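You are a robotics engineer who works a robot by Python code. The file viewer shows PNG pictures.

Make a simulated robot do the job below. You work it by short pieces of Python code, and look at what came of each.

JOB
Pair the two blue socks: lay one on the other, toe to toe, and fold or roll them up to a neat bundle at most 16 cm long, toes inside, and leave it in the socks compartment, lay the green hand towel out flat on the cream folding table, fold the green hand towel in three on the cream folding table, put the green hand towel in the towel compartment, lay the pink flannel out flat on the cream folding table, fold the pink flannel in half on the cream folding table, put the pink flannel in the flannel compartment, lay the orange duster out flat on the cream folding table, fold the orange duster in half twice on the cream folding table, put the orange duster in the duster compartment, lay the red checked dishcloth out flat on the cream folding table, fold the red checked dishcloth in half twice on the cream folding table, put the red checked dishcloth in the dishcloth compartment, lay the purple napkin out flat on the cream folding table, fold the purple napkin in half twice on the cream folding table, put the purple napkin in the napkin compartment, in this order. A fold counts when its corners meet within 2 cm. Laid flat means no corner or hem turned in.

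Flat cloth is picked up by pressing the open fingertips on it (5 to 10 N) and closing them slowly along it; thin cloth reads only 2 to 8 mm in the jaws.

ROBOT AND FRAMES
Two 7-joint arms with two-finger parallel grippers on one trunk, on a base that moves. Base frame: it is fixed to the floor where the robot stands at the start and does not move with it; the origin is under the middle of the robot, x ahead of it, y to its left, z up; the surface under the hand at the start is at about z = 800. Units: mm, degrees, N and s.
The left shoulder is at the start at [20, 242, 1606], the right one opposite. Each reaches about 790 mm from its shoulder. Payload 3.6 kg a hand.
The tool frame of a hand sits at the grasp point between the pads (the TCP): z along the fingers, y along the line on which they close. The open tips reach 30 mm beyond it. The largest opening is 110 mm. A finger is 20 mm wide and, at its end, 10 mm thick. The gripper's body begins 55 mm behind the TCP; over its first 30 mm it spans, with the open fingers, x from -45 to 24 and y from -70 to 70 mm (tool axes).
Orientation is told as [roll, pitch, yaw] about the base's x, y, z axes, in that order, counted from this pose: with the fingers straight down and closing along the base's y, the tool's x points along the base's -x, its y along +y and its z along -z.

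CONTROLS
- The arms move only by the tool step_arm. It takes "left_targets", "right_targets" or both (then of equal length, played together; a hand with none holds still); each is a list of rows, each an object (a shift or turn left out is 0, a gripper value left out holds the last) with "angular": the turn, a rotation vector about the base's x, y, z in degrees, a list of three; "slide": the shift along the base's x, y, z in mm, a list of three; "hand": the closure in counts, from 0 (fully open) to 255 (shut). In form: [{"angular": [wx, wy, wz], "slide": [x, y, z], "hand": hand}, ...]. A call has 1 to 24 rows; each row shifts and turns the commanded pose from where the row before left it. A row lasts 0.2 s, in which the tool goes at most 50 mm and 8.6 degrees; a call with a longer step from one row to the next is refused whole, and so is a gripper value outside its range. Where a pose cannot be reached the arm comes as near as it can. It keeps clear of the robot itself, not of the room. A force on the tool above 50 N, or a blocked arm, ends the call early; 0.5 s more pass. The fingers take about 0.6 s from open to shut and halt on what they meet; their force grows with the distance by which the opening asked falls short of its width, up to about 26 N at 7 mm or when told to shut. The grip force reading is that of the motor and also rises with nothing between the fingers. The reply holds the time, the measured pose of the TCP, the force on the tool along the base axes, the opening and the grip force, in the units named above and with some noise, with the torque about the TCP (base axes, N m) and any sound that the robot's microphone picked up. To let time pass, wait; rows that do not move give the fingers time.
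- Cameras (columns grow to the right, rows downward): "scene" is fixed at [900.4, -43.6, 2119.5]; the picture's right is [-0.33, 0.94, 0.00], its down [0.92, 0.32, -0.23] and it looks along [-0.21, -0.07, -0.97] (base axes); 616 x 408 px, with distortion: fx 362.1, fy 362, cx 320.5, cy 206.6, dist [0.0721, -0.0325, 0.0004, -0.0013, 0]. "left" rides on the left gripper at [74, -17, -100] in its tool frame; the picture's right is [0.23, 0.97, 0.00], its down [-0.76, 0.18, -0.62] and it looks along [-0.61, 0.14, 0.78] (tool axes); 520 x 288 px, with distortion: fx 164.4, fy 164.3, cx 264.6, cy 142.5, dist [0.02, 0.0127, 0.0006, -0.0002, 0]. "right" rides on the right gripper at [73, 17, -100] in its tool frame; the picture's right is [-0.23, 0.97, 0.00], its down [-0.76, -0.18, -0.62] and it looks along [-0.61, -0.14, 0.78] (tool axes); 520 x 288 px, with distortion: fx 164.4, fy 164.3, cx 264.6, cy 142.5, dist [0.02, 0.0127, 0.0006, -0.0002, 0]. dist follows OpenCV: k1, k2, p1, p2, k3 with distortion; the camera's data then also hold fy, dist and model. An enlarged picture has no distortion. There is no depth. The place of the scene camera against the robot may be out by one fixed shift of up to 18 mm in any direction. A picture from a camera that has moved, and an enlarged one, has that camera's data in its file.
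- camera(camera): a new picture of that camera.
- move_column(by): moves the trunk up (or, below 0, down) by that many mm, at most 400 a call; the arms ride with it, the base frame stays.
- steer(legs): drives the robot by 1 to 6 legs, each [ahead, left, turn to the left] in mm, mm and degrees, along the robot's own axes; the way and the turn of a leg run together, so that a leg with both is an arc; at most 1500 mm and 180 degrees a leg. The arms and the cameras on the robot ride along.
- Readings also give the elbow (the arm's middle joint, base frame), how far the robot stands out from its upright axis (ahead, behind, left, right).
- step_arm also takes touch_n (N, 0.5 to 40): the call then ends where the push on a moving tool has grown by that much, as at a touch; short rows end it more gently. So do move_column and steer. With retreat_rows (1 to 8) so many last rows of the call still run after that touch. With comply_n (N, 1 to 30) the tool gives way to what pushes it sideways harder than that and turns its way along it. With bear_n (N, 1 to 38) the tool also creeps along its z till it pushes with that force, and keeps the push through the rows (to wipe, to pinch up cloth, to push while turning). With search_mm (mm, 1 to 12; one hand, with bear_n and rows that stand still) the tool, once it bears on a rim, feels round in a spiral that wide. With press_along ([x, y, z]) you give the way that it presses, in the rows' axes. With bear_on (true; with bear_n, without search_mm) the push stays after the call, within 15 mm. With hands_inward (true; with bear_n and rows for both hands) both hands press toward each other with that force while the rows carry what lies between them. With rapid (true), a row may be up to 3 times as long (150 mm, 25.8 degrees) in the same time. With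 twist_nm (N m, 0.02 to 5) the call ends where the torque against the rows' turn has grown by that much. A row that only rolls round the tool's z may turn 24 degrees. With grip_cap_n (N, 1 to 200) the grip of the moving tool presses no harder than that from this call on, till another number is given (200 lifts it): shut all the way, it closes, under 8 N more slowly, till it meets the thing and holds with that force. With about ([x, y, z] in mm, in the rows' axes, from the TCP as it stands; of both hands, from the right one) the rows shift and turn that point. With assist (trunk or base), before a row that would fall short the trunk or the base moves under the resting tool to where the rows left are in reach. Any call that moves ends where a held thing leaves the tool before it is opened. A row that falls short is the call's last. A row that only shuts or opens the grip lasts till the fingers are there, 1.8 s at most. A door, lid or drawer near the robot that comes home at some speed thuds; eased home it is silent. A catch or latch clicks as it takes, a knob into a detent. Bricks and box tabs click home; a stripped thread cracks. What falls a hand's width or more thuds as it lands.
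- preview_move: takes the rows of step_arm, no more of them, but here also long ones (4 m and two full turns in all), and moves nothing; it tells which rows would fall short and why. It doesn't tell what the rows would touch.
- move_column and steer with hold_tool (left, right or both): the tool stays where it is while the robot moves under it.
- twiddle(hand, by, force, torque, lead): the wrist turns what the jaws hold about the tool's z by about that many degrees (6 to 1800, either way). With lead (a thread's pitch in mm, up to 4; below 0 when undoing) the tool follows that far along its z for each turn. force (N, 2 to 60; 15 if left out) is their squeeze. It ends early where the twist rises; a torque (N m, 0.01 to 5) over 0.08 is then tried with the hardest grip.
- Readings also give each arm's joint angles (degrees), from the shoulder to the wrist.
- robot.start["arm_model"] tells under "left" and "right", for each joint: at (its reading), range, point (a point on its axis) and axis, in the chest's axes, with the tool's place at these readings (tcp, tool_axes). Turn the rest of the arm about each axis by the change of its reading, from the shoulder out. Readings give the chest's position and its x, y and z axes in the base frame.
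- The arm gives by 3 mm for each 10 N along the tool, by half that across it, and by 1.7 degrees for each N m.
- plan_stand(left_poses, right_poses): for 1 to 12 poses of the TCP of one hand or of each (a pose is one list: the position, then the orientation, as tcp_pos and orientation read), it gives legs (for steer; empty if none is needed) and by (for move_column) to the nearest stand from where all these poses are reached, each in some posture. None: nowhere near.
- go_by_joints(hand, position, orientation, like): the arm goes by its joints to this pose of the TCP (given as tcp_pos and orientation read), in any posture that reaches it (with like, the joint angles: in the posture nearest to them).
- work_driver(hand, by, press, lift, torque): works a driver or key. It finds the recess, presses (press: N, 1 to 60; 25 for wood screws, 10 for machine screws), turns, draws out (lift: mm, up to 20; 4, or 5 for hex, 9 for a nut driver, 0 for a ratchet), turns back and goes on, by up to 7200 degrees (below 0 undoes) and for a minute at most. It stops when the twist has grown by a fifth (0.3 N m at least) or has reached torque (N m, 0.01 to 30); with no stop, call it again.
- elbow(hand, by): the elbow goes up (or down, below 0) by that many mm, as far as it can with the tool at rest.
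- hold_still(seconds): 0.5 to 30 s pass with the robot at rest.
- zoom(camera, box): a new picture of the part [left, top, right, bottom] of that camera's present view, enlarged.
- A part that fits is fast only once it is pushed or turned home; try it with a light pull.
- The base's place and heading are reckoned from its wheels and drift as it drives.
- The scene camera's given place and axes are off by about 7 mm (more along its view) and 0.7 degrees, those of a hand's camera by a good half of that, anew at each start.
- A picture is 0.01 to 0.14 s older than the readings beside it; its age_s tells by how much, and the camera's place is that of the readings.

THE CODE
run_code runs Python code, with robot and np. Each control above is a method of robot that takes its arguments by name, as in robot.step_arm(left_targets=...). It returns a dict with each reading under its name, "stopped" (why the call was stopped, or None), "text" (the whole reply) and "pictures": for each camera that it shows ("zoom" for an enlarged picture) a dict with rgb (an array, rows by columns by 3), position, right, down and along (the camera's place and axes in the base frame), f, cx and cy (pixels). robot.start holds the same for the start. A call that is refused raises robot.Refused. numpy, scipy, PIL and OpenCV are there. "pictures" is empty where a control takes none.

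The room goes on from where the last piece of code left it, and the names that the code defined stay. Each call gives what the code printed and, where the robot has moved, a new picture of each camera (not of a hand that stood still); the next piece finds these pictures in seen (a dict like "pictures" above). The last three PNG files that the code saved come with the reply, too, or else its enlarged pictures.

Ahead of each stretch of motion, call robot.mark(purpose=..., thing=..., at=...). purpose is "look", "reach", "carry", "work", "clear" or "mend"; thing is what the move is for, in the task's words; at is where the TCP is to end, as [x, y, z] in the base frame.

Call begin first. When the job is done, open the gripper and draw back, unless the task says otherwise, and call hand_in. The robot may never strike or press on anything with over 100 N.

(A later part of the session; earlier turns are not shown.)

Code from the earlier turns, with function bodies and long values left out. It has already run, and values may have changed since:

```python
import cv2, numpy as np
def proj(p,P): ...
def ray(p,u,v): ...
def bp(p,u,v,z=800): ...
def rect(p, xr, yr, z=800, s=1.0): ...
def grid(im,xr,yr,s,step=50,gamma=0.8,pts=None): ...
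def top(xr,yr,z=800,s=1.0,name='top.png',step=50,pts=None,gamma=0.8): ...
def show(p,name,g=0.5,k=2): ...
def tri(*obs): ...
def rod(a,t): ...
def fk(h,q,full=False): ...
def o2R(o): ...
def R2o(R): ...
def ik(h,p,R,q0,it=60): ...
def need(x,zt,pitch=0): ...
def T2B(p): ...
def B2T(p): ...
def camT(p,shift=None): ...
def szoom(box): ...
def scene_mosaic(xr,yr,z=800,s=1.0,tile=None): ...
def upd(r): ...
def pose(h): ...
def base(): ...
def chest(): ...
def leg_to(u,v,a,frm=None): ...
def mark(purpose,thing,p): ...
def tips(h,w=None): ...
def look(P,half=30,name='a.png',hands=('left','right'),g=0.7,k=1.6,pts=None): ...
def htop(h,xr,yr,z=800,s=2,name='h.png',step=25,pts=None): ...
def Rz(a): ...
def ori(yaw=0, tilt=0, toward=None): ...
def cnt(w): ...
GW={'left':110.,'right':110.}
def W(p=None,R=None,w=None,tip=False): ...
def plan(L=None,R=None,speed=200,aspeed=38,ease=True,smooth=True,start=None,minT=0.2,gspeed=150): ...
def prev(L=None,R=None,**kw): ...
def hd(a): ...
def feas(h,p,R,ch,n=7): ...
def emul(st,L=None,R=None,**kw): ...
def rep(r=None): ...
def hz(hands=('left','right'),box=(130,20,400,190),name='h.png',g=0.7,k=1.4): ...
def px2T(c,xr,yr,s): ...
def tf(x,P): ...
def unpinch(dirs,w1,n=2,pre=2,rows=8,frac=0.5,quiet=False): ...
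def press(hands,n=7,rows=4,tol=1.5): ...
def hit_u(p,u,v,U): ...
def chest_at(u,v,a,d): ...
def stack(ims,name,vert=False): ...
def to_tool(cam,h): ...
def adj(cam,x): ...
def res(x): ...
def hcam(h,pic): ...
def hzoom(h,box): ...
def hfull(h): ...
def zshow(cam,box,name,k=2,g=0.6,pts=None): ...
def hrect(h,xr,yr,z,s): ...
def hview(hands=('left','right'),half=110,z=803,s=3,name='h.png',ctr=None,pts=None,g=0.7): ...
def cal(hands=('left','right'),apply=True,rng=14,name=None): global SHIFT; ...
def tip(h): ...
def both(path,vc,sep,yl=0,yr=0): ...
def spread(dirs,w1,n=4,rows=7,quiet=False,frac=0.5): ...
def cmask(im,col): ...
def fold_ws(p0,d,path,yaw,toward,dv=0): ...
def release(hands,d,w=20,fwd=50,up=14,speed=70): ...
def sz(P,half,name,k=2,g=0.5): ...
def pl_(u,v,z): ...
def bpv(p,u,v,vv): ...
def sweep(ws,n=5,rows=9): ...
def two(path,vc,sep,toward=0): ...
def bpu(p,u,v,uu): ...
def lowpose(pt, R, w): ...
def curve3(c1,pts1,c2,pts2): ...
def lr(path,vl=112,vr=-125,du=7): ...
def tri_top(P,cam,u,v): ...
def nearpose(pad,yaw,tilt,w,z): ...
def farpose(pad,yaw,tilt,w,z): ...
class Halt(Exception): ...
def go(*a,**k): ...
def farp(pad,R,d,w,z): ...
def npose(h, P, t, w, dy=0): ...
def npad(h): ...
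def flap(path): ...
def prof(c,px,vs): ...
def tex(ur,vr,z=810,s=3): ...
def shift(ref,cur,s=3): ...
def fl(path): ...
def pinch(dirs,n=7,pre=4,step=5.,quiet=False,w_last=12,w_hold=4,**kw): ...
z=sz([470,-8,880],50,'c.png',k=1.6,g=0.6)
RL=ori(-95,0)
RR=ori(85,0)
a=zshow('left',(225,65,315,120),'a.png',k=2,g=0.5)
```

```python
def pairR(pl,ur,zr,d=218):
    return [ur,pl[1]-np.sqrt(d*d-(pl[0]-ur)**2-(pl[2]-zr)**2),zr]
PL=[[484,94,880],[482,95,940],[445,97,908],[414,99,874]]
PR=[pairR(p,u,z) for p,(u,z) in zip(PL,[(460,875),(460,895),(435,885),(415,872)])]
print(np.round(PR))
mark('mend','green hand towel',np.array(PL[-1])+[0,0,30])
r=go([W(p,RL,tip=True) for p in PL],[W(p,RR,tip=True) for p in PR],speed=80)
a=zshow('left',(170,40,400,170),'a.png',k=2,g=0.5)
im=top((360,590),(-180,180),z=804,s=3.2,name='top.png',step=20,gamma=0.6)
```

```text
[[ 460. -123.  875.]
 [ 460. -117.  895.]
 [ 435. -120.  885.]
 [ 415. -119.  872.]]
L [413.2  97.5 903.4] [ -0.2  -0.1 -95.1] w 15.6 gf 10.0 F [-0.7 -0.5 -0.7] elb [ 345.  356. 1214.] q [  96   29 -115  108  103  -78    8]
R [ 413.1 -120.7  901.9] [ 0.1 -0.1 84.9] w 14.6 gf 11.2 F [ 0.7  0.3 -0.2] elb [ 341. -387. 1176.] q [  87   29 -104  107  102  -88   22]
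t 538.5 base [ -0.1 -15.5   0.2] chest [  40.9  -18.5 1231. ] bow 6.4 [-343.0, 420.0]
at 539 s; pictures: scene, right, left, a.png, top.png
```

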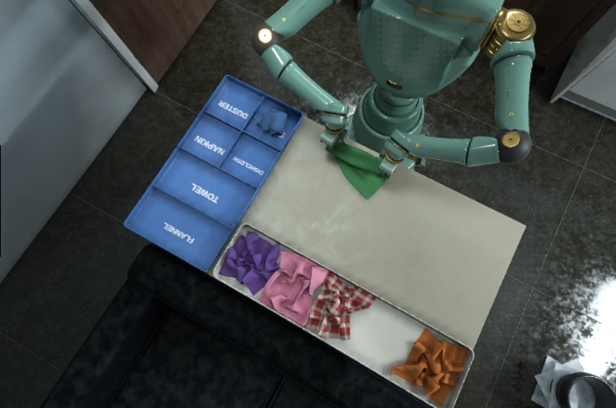

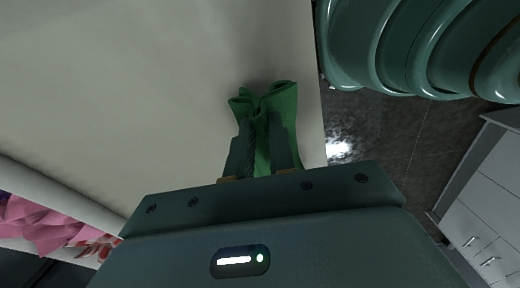

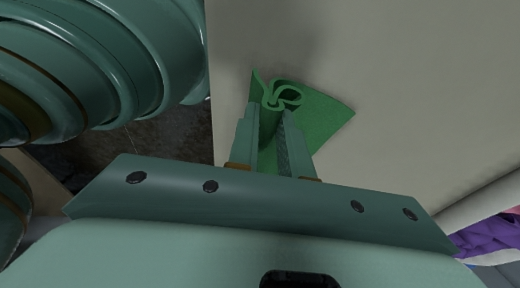

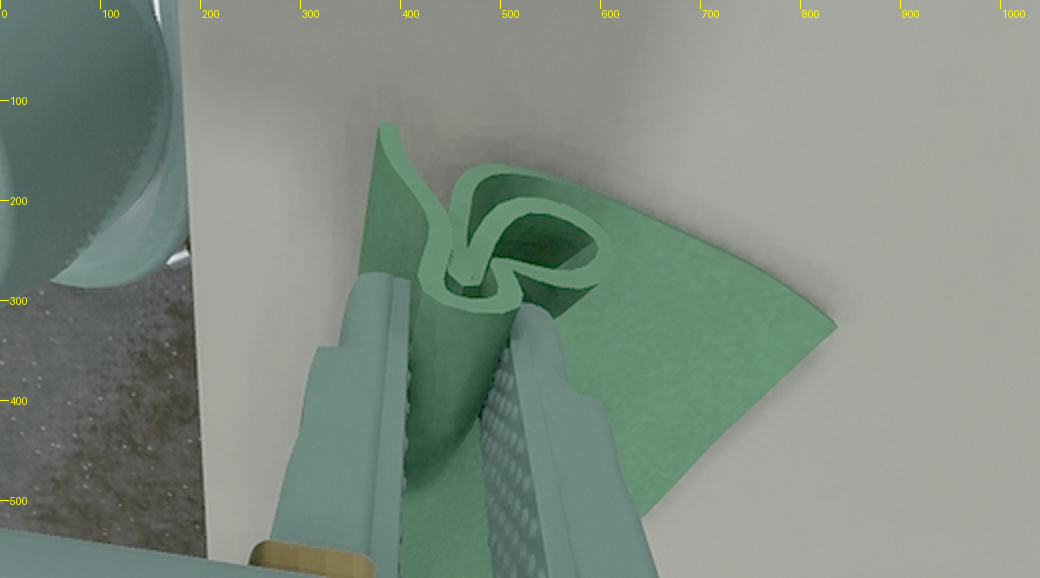

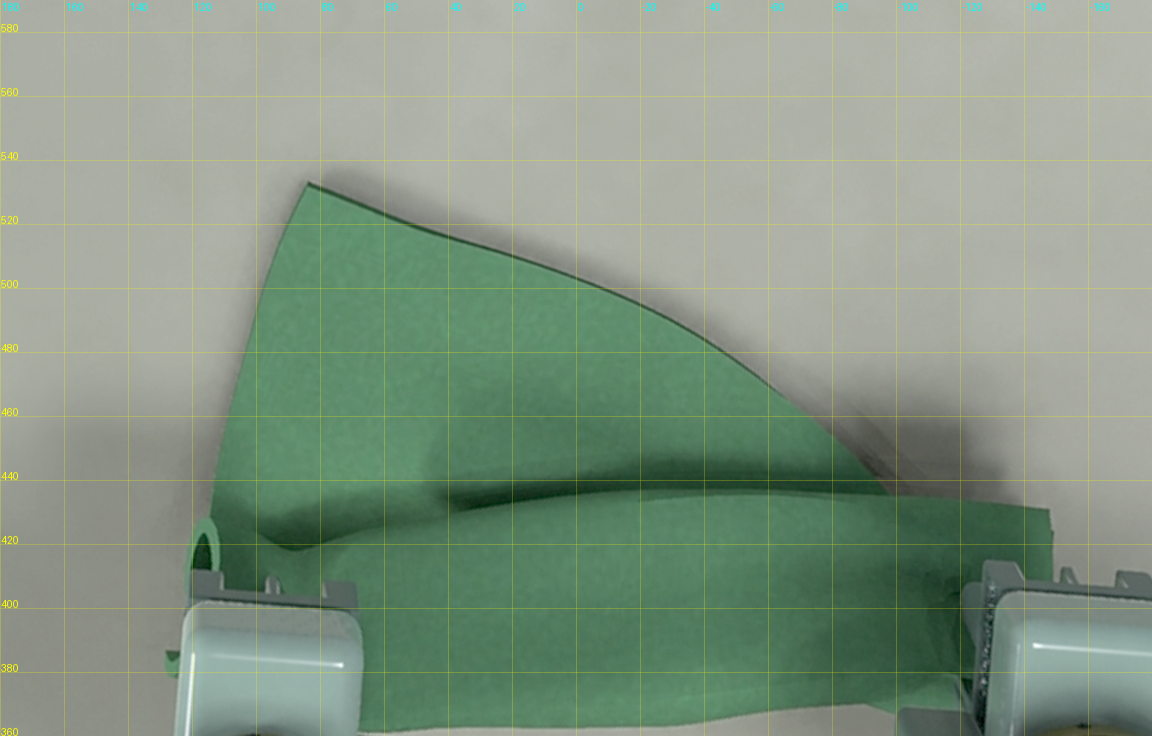

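```python
RL=ori(-106,0);RR=ori(75,0)
PL=[[440,91,857],[473,81,839],[468,82,819]]
PR=[pairR(p,u,z,d) for p,(u,z,d) in zip(PL,[(411,870,220),(409,868,221),(407,866,221)])]
print(np.round(PR))
mark('mend','green hand towel',np.array(PL[-1])+[0,0,30])
r=go([W(p,R_,tip=True) for p,R_ in zip(PL,[ori(-101,0),RL,RL])],[W(p,R_,tip=True) for p,R_ in zip(PR,[ori(80,0),RR,RR])],speed=60)
a=zshow('left',(190,55,370,155),'a.png',k=2,g=0.5)
im=top((330,590),(-180,180),z=806,s=3,name='top.png',step=20,gamma=0.6)
```

```text
[[ 411. -127.  870.]
 [ 409. -129.  868.]
 [ 407. -125.  866.]]
L [468.1  81.3 850.4] [   0.5   -0.4 -106. ] w 16.2 gf 10.3 F [ 0.5 -2.   4.5] elb [ 354.  318. 1167.] q [  87   22 -112   89  102  -76  -14]
R [ 408.  -123.9  896.6] [ 0.   0.2 74.9] w 14.5 gf 11.0 F [-0.2  0.2 -0.9] elb [ 339. -388. 1179.] q [  87   30 -106  108  101  -88   33]
t 540.8 base [ -0.1 -15.5   0.2] chest [  40.5  -18.8 1231.1] bow 6.4 [-343.0, 420.0]
at 541 s; pictures: scene, right, left, a.png, top.png
```

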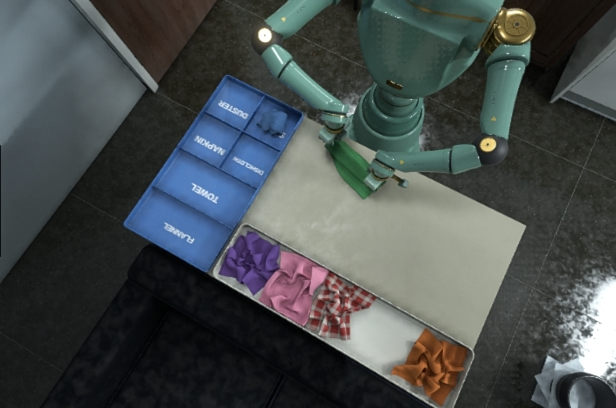

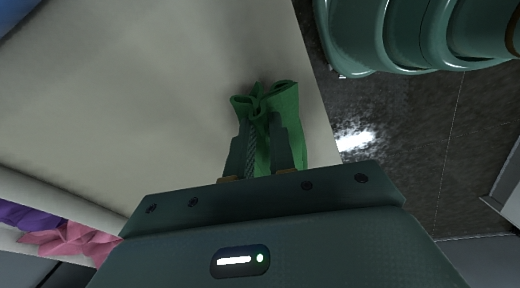

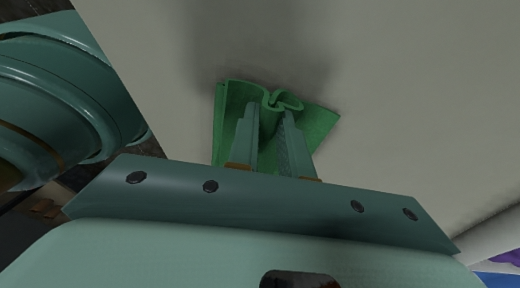

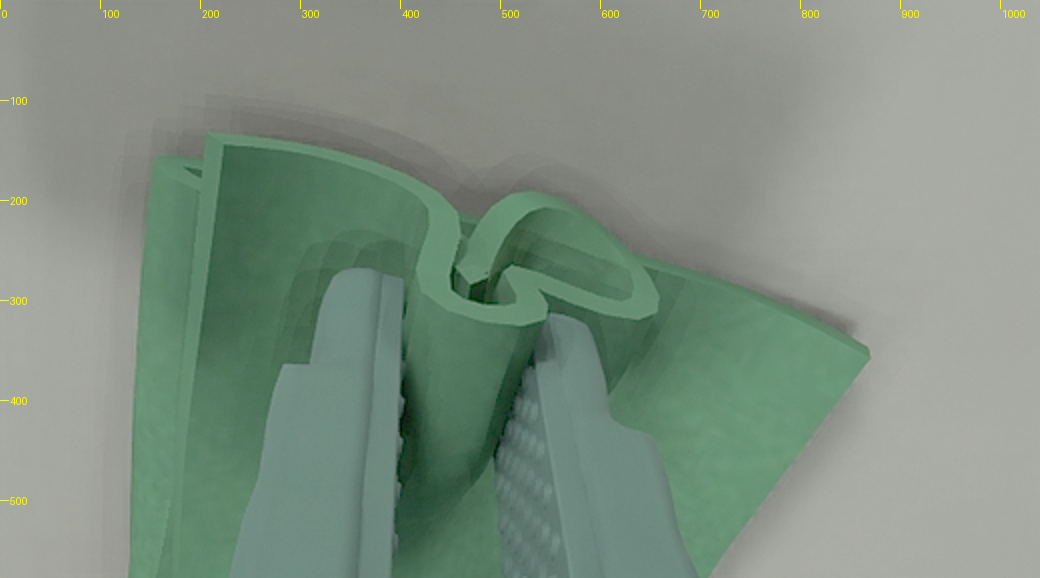

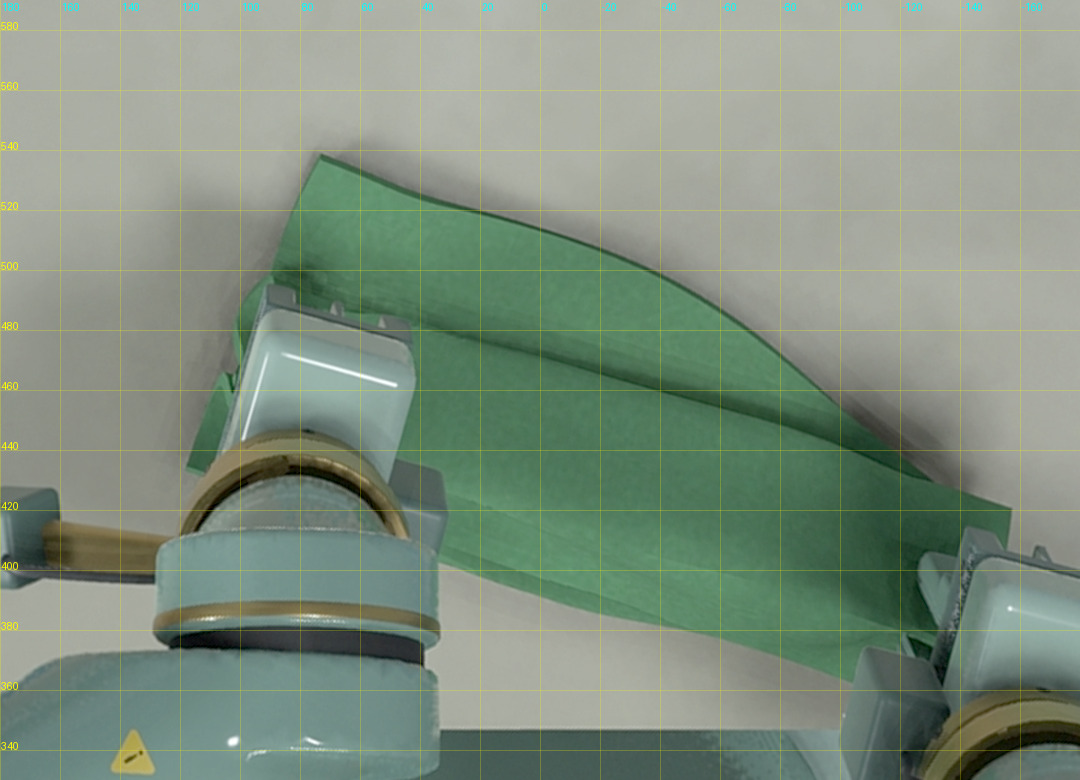

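```python
mark('mend','green hand towel',pose('left')[0]+[5,-2,-9])
r=press(['left'],n=7,rows=4)
r=spread({'left':[0.956,-0.292,0]},64,n=7,rows=10,frac=0.12)
a=zshow('left',(150,40,400,180),'a.png',k=2,g=0.5)
im=top((330,590),(-180,180),z=806,s=3,name='top.png',step=20,gamma=0.6)
```

```text
L [473.   79.1 840.6] [  -0.1    0.1 -105.9] w 63.9 gf 0.1 F [0.7 0.4 6.2] elb [ 355.  310. 1162.] q [  85   21 -112   85  102  -76  -16]
R [ 408.2 -123.6  896.6] [ 0.   0.2 74.9] w 14.5 gf 10.9 F [ 0.1  0.7 -0.5] elb [ 339. -388. 1179.] q [  87   30 -106  108  101  -88   32]
t 545.0 base [ -0.1 -15.5   0.2] chest [  40.7  -18.5 1231.1] bow 6.4 [-343.0, 420.0]
at 545 s; pictures: scene, left, a.png, top.png
```

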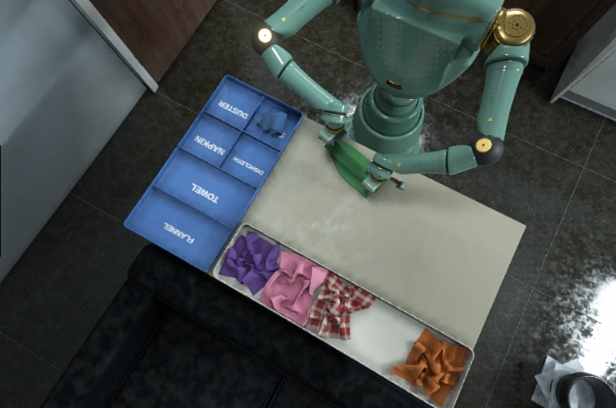

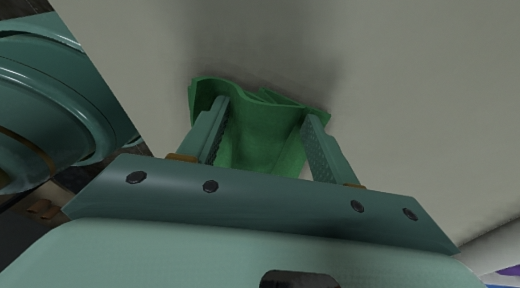

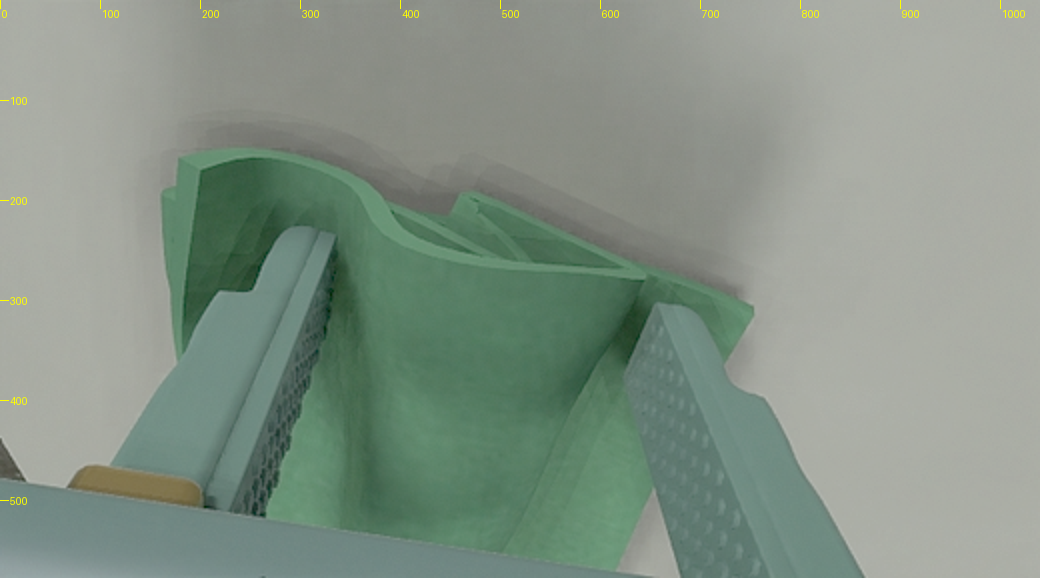

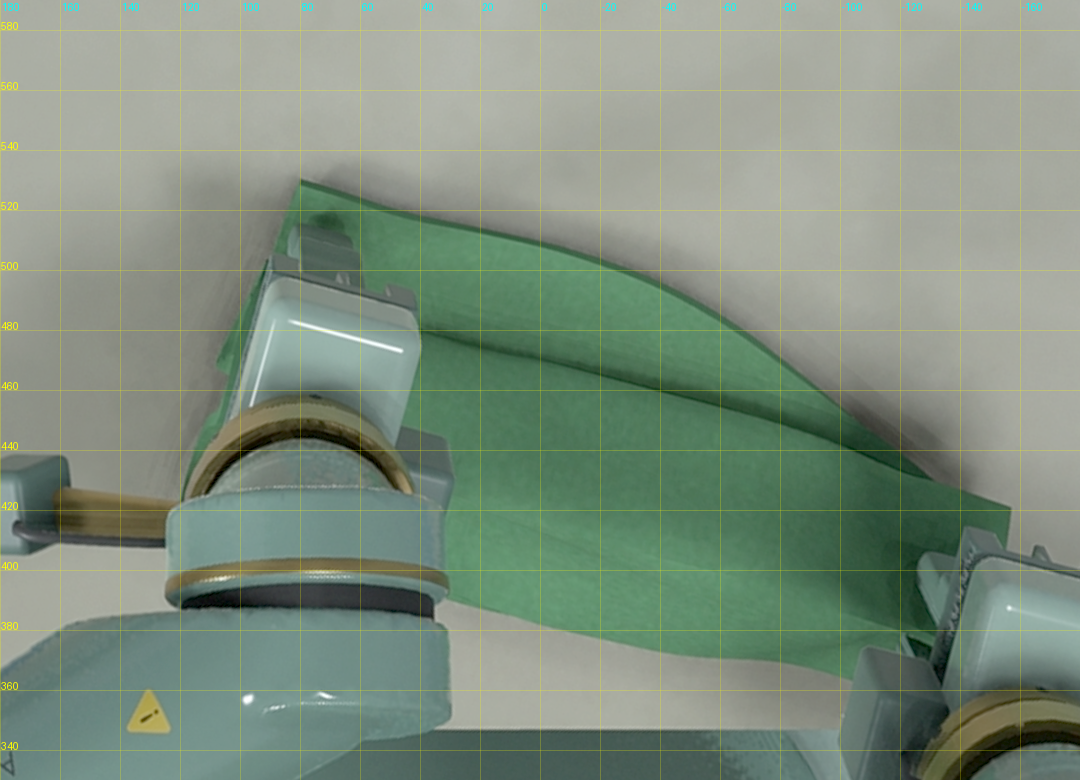

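```python
pl,Rl=pose('left')
mark('mend','green hand towel',[478,-138,848])
L=[W([488,79,840.3],ori(-93,0)),W([488,79,840.3],ori(-93,0)),W([488,79,840.3],ori(-93,0))]
R=[W([512,-131,864],ori(90,0),tip=True),W([503,-135,843],ori(89,0),tip=True),W([478,-140,822],ori(88,0),tip=True)]
r=go(L,R,speed=[80,60,60])
b=zshow('right',(150,55,330,155),'b.png',k=2,g=0.5)
im=top((360,590),(-200,160),z=806,s=3,name='top.png',step=20,gamma=0.6)
```

```text
L [487.5  81.1 839.6] [  0.1  -0.1 -93.3] w 64.3 gf 0.6 F [-0.9  1.   6.5] elb [ 357.  304. 1160.] q [  85   20 -111   81  103  -75   -7]
R [ 478.4 -139.3  851.7] [-0.4 -0.1 88. ] w 14.5 gf 10.7 F [1.1 0.9 2.6] elb [ 338. -373. 1146.] q [  80   27 -101   88   99  -84    2]
t 548.2 base [ -0.1 -15.5   0.2] chest [  40.6  -18.3 1231.3] bow 6.3 [-343.0, 420.0]
at 548 s; pictures: scene, right, left, b.png, top.png
```

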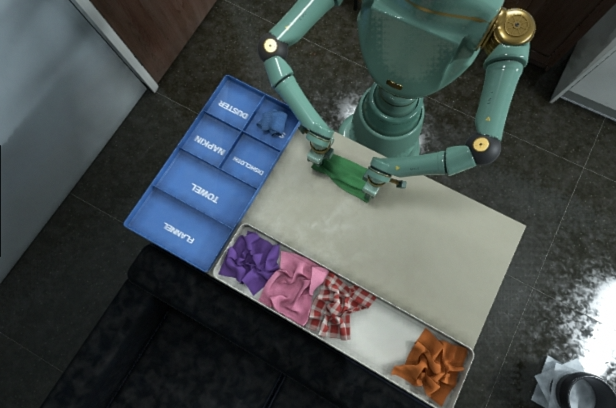

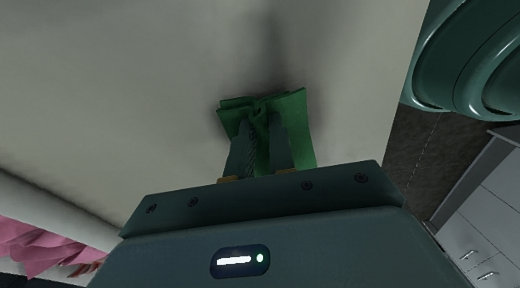

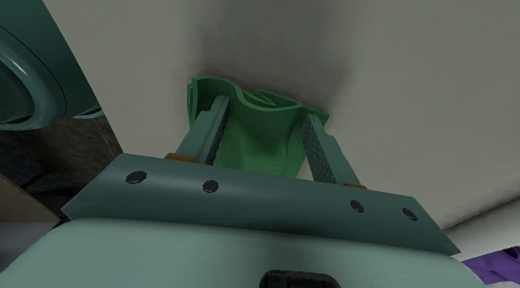

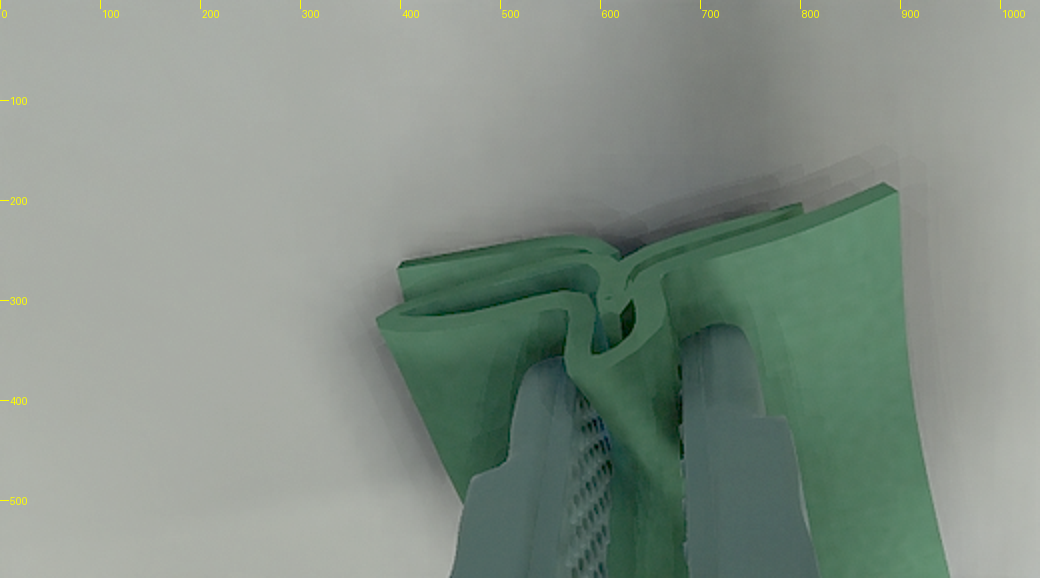

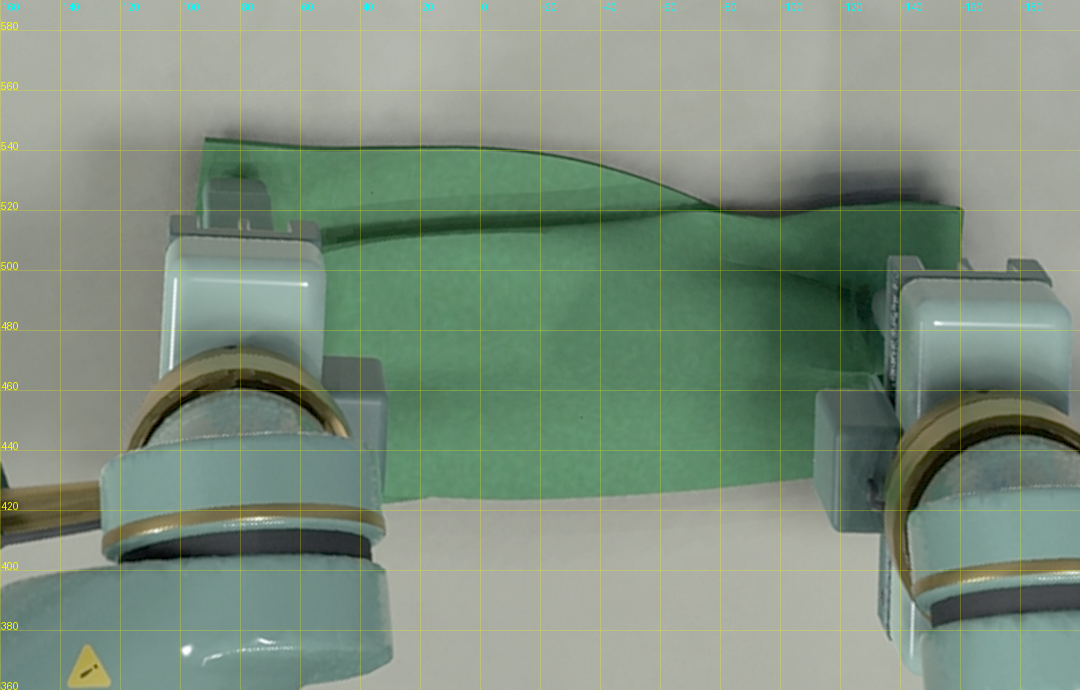

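```python
mark('mend','green hand towel',pose('right')[0]+[0,0,-10])
r=press(['right'],n=7,rows=4)
b=zshow('right',(150,55,330,155),'a.png',k=2,g=0.5)
r=spread({'right':[0,0,0]},60,n=7,rows=9)
b=zshow('right',(150,55,350,167),'b.png',k=2,g=0.5)
```

```text
L [487.6  81.1 839.6] [  0.2  -0.1 -93.3] w 64.2 gf 0.3 F [0.1 0.9 6.1] elb [ 357.  304. 1160.] q [  85   20 -111   81  103  -75   -7]
R [ 477.9 -140.1  845.5] [-0.1 -0.4 88. ] w 59.1 gf 0.1 F [0.9 0.  5.7] elb [ 338. -374. 1136.] q [  79   27 -101   87   99  -84    1]
t 566.9 base [ -0.1 -15.5   0.2] chest [  40.5  -18.3 1231.3] bow 6.3 [-343.0, 420.0]
at 567 s; pictures: scene, right, a.png, b.png
```

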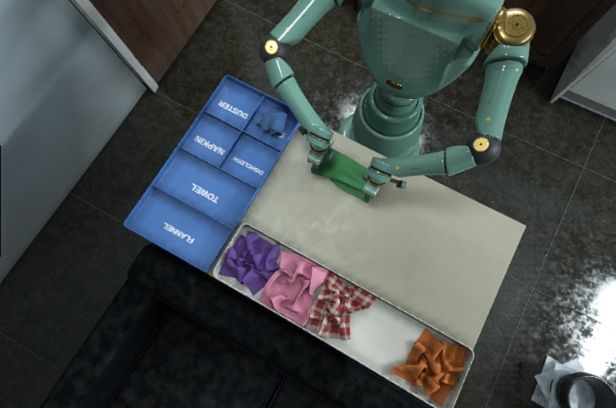

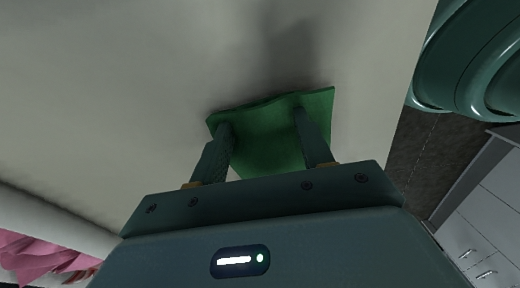

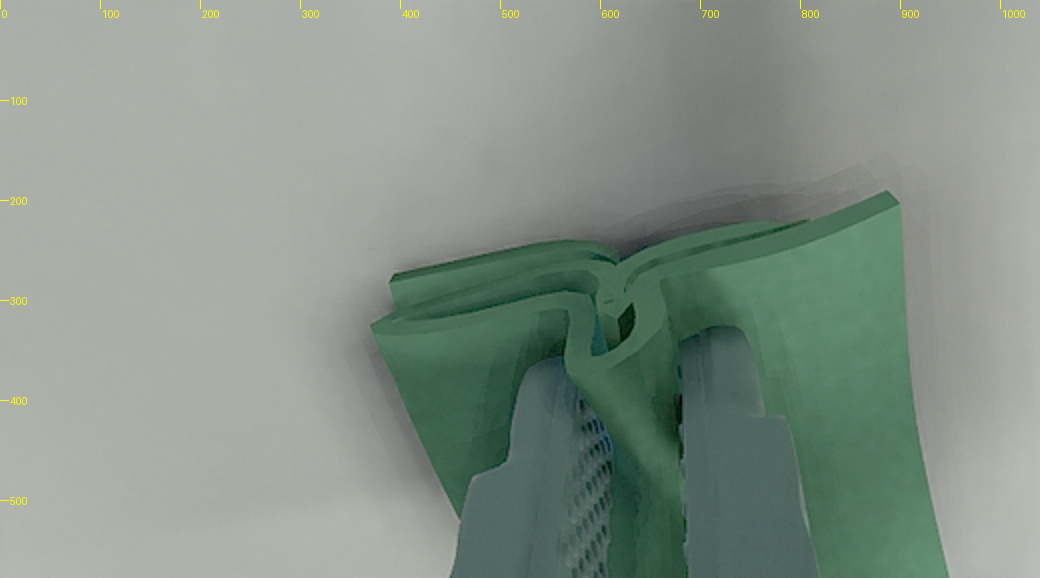

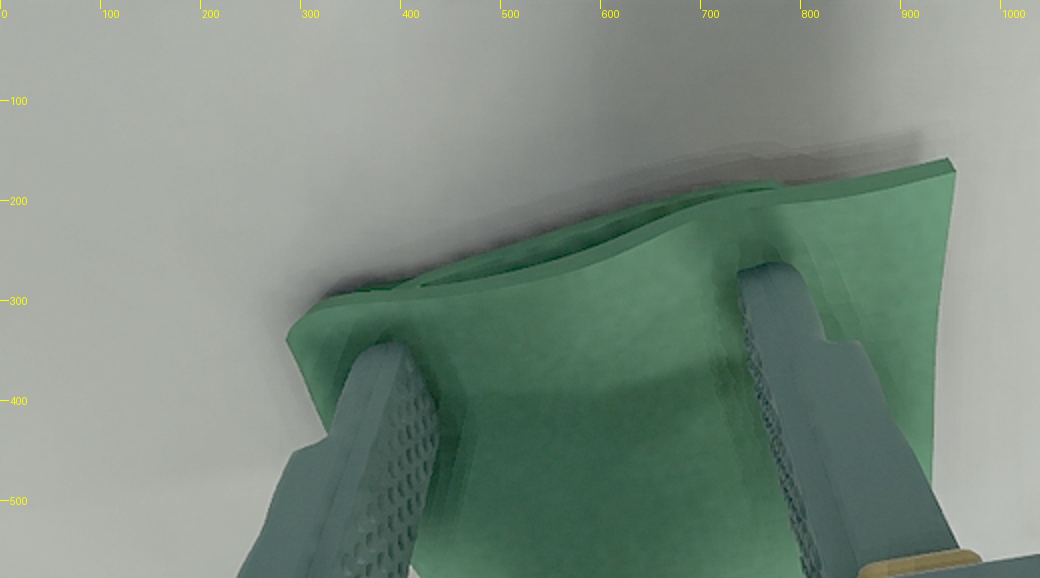

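```python
pl,Rl=pose('left');pr,Rr=pose('right')
L=[W(pl+[0,0,22],Rl),npose('left',[402,84,838],14,75)]
R=[W(pr+[0,0,22],Rr),npose('right',[392,-142,838],14,75)]
mark('mend','green hand towel',L[-1][0])
r=go(L,R,speed=[80,110])
a=zshow('left',(170,30,410,165),'a.png',k=2,g=0.55)
b=zshow('right',(110,30,350,165),'b.png',k=2,g=0.55)
im=top((360,590),(-200,160),z=806,s=3,name='top.png',step=20,gamma=0.6)
```

```text
L [433.1  84.  873.4] [ 14.3  -0.2 -89.8] w 75.0 gf 0.0 F [-0.6  0.4  0.5] elb [ 347.  339. 1187.] q [  91   26 -116  110   80  -77   26]
R [ 420.6 -142.3  872.6] [-14.1   0.2  89.6] w 75.1 gf 0.0 F [-0.2 -0.3 -0.4] elb [ 323. -407. 1146.] q [  81   34 -106  114   78  -87   25]
t 569.0 base [ -0.1 -15.5   0.2] chest [  41.1  -18.5 1231.2] bow 6.4 [-343.0, 420.0]
at 569 s; pictures: scene, right, left, a.png, b.png, top.png
```

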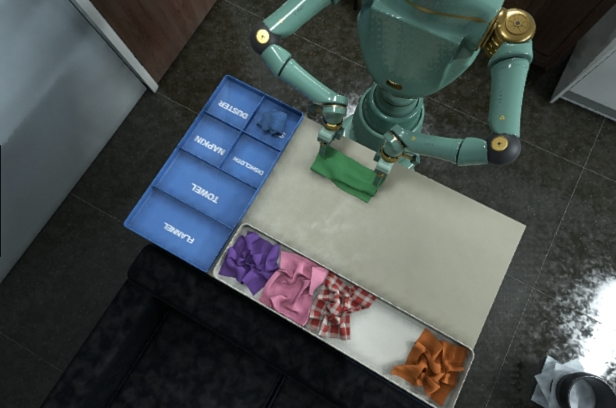

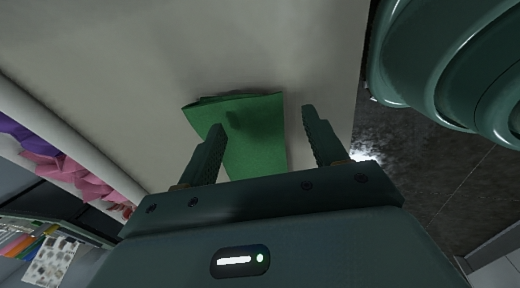

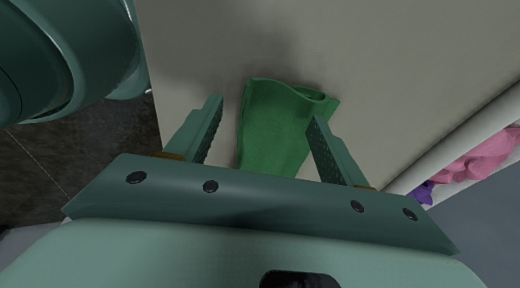

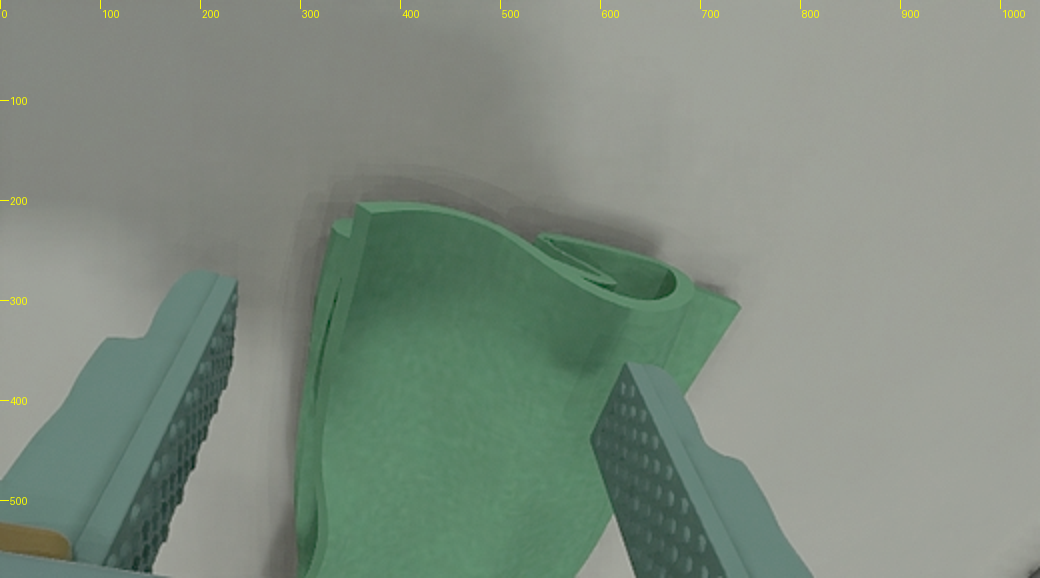

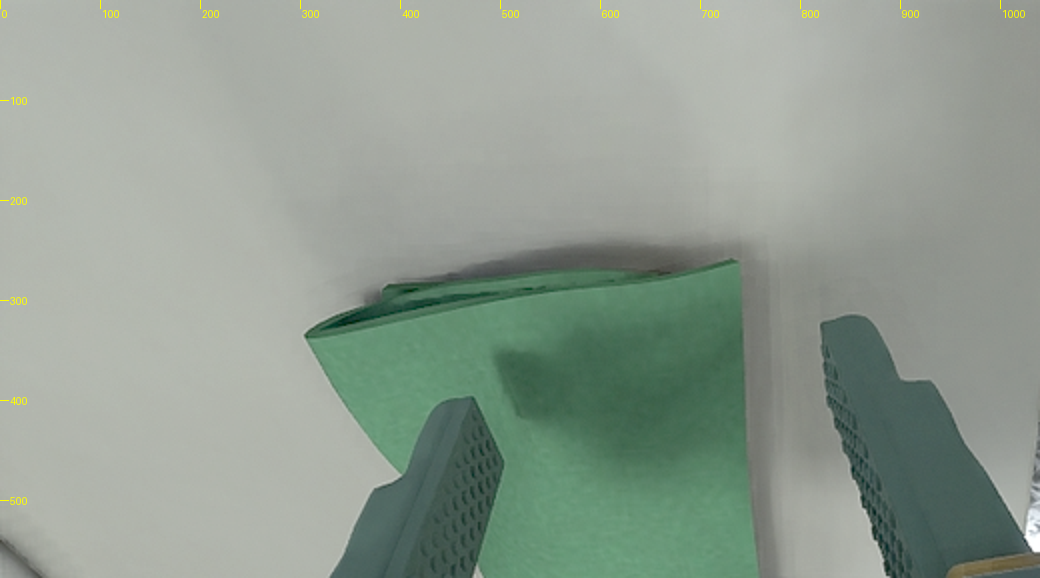

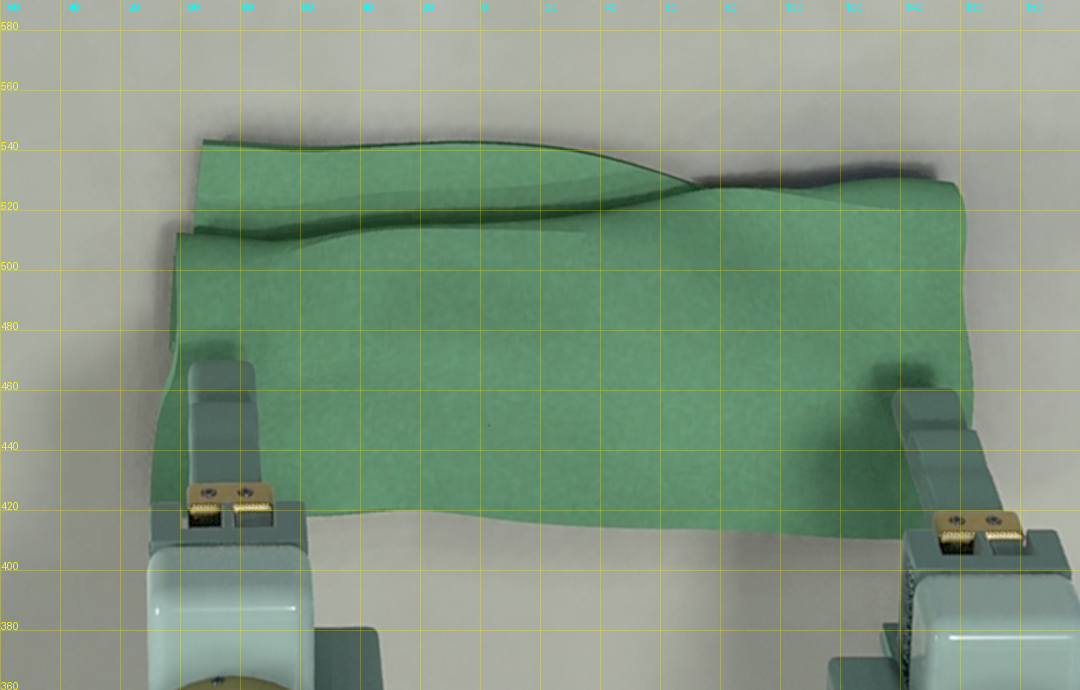

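```python
for z in(806,812,818,824):
    print(z,'L corner',bp(a,363,205,z),'L hem in',bp(a,335,330,z),'crease',bp(a,332,228,z),'| R corner',bp(b,737,262,z),'R hem in',bp(b,746,400,z))
print(a['position'],b['position'])
```

```text
806 L corner [431.4 102.  806. ] L hem in [430.2  70.9 806. ] crease [425.4  96.  806. ] | R corner [ 413.7 -155.1  806. ] R hem in [ 418.1 -116.   806. ]
812 L corner [429.9 104.  812. ] L hem in [428.7  74.1 812. ] crease [424.1  98.2 812. ] | R corner [ 412.3 -157.6  812. ] R hem in [ 416.5 -119.9  812. ]
818 L corner [428.3 106.  818. ] L hem in [427.2  77.3 818. ] crease [422.8 100.4 818. ] | R corner [ 410.9 -160.1  818. ] R hem in [ 414.9 -123.9  818. ]
824 L corner [426.7 108.  824. ] L hem in [425.7  80.5 824. ] crease [421.5 102.7 824. ] | R corner [ 409.4 -162.5  824. ] R hem in [ 413.3 -127.8  824. ]
[391.3 153.8 960.8] [ 375.4 -221.1  966.7]
at 569 s; pictures: none, as the robot has not moved
```

```python
def scoop(h,H,t=18,w=55,rel=((-10,-7),(-2,-7),(2,0),(7,11),(14,20),(24,25))):
    return [npose(h,[H[0]+du,H[1],max(H[2]+dz,802.4)],t,w) for du,dz in rel]
HL=[426,92,824];HR=[413,-144,818]
L=scoop('left',HL,20);R=scoop('right',HR,20)
mark('mend','green hand towel',L[-1][0])
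r=go(L,R,speed=[70,28,28,28,28,28],opts={'grip_cap_n':200})
a=zshow('left',(170,50,380,170),'a.png',k=2,g=0.55)
b=zshow('right',(150,50,360,170),'b.png',k=2,g=0.55)
```

```text
L [464.5  92.8 887. ] [ 19.6  -0.2 -89.8] w 55.2 gf 0.1 F [0.6 0.7 0.3] elb [ 347.  347. 1194.] q [  93   28 -117  109   76  -76   26]
R [ 452.8 -144.   882.6] [-19.7  -0.1  90.3] w 55.2 gf 0.1 F [-0.3  0.7  0. ] elb [ 325. -413. 1150.] q [  82   34 -104  112   74  -86   23]
t 571.9 base [ -0.1 -15.5   0.2] chest [  41.5  -18.5 1228.1] bow 6.4 [-343.0, 420.0]
at 572 s; pictures: scene, right, left, a.png, b.png
```

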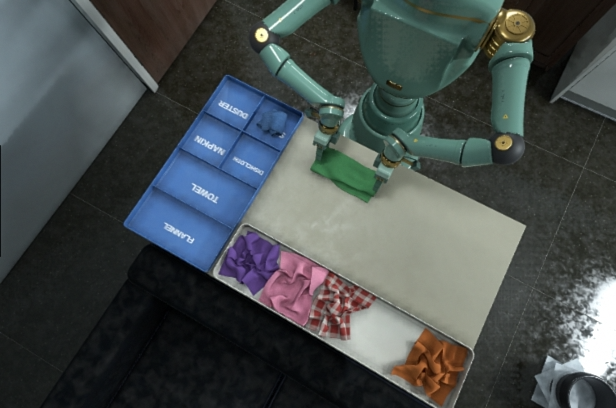

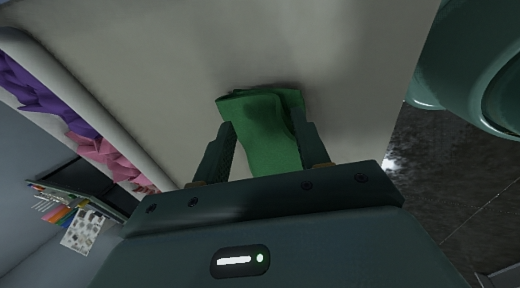

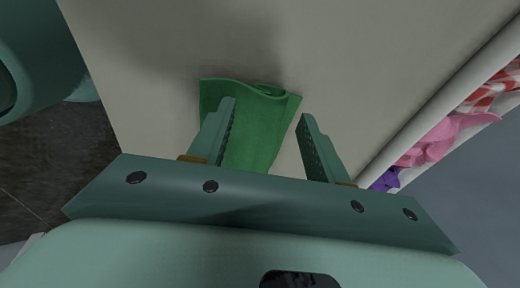

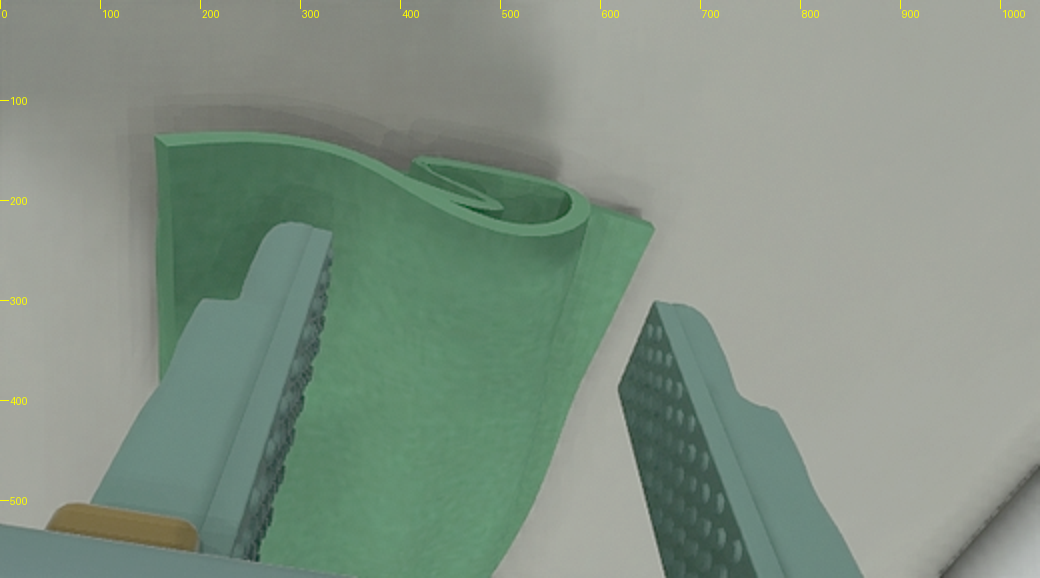

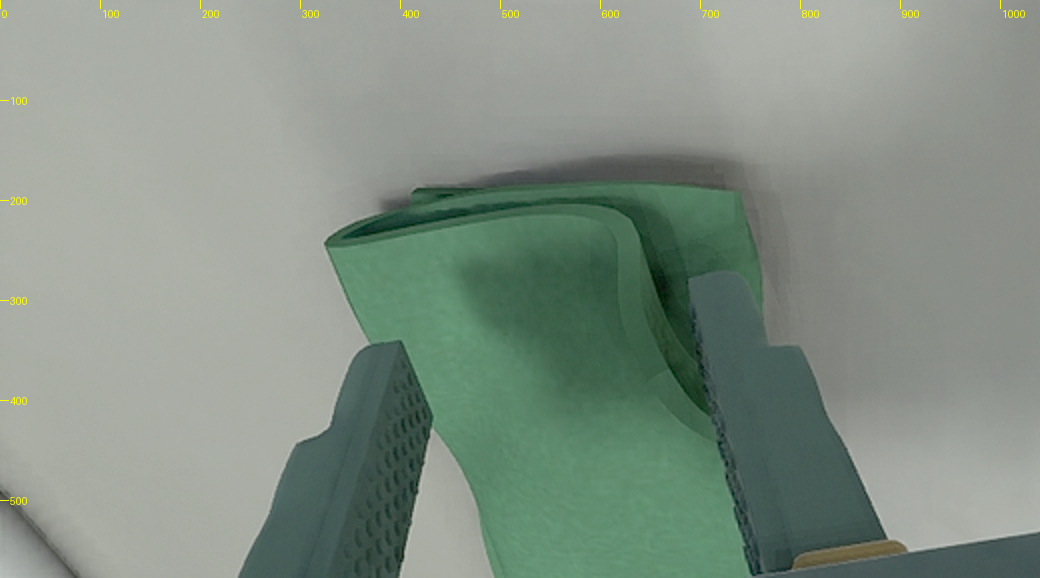

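```python
for z in(806,812,818,824): print(z,bp(a,160,138,z),bp(a,166,300,z))
P,_=npad('right')
R=[npose('right',P+[0,-2,-4],16,38),npose('right',P+[0,-3,-8],13,20),npose('right',P+[0,-3,-9],11,8)]
R.append((R[-1][0]+[-1.5,0,0],R[-1][1],8))
L=[npose('left',[425,92,845],18,55),npose('left',[410,88,828],16,55),npose('left',[410,87,818],16,55),npose('left',[411,87,813],16,55)]
mark('mend','green hand towel',R[-1][0])
r=go(L,R,speed=40,gspeed=40,aspeed=15,quiet=True)
r=upd(robot.step_arm(right_targets=[{'hand':255,'slide':[0,0,0]}]));GW['right']=0;rep()
a=zshow('left',(170,50,380,170),'a.png',k=2,g=0.55)
b=zshow('right',(150,50,360,170),'b.png',k=2,g=0.55)
```

```text
806 [422.5 100.2 806. ] [423.4  64.4 806. ]
812 [422.2 102.5 812. ] [423.1  68.  812. ]
818 [421.9 104.8 818. ] [422.7  71.5 818. ]
824 [421.5 107.  824. ] [422.3  75.1 824. ]
L [428.5  86.  848.5] [ 16.6   0.2 -90. ] w 55.2 gf 0.1 F [-0.6 -0.2  0.2] elb [ 348.  341. 1171.] q [  88   26 -118  109   73  -76   30]
R [ 435.2 -146.7  866. ] [-11.1   0.1  89.7] w 3.3 gf 19.9 F [0.1 0.1 0.3] elb [ 326. -411. 1150.] q [  81   34 -105  109   82  -85   18]
t 574.9 base [ -0.1 -15.5   0.2] chest [  41.6  -18.3 1228.1] bow 6.4 [-343.0, 420.0]
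at 575 s; pictures: scene, right, left, a.png, b.png
```

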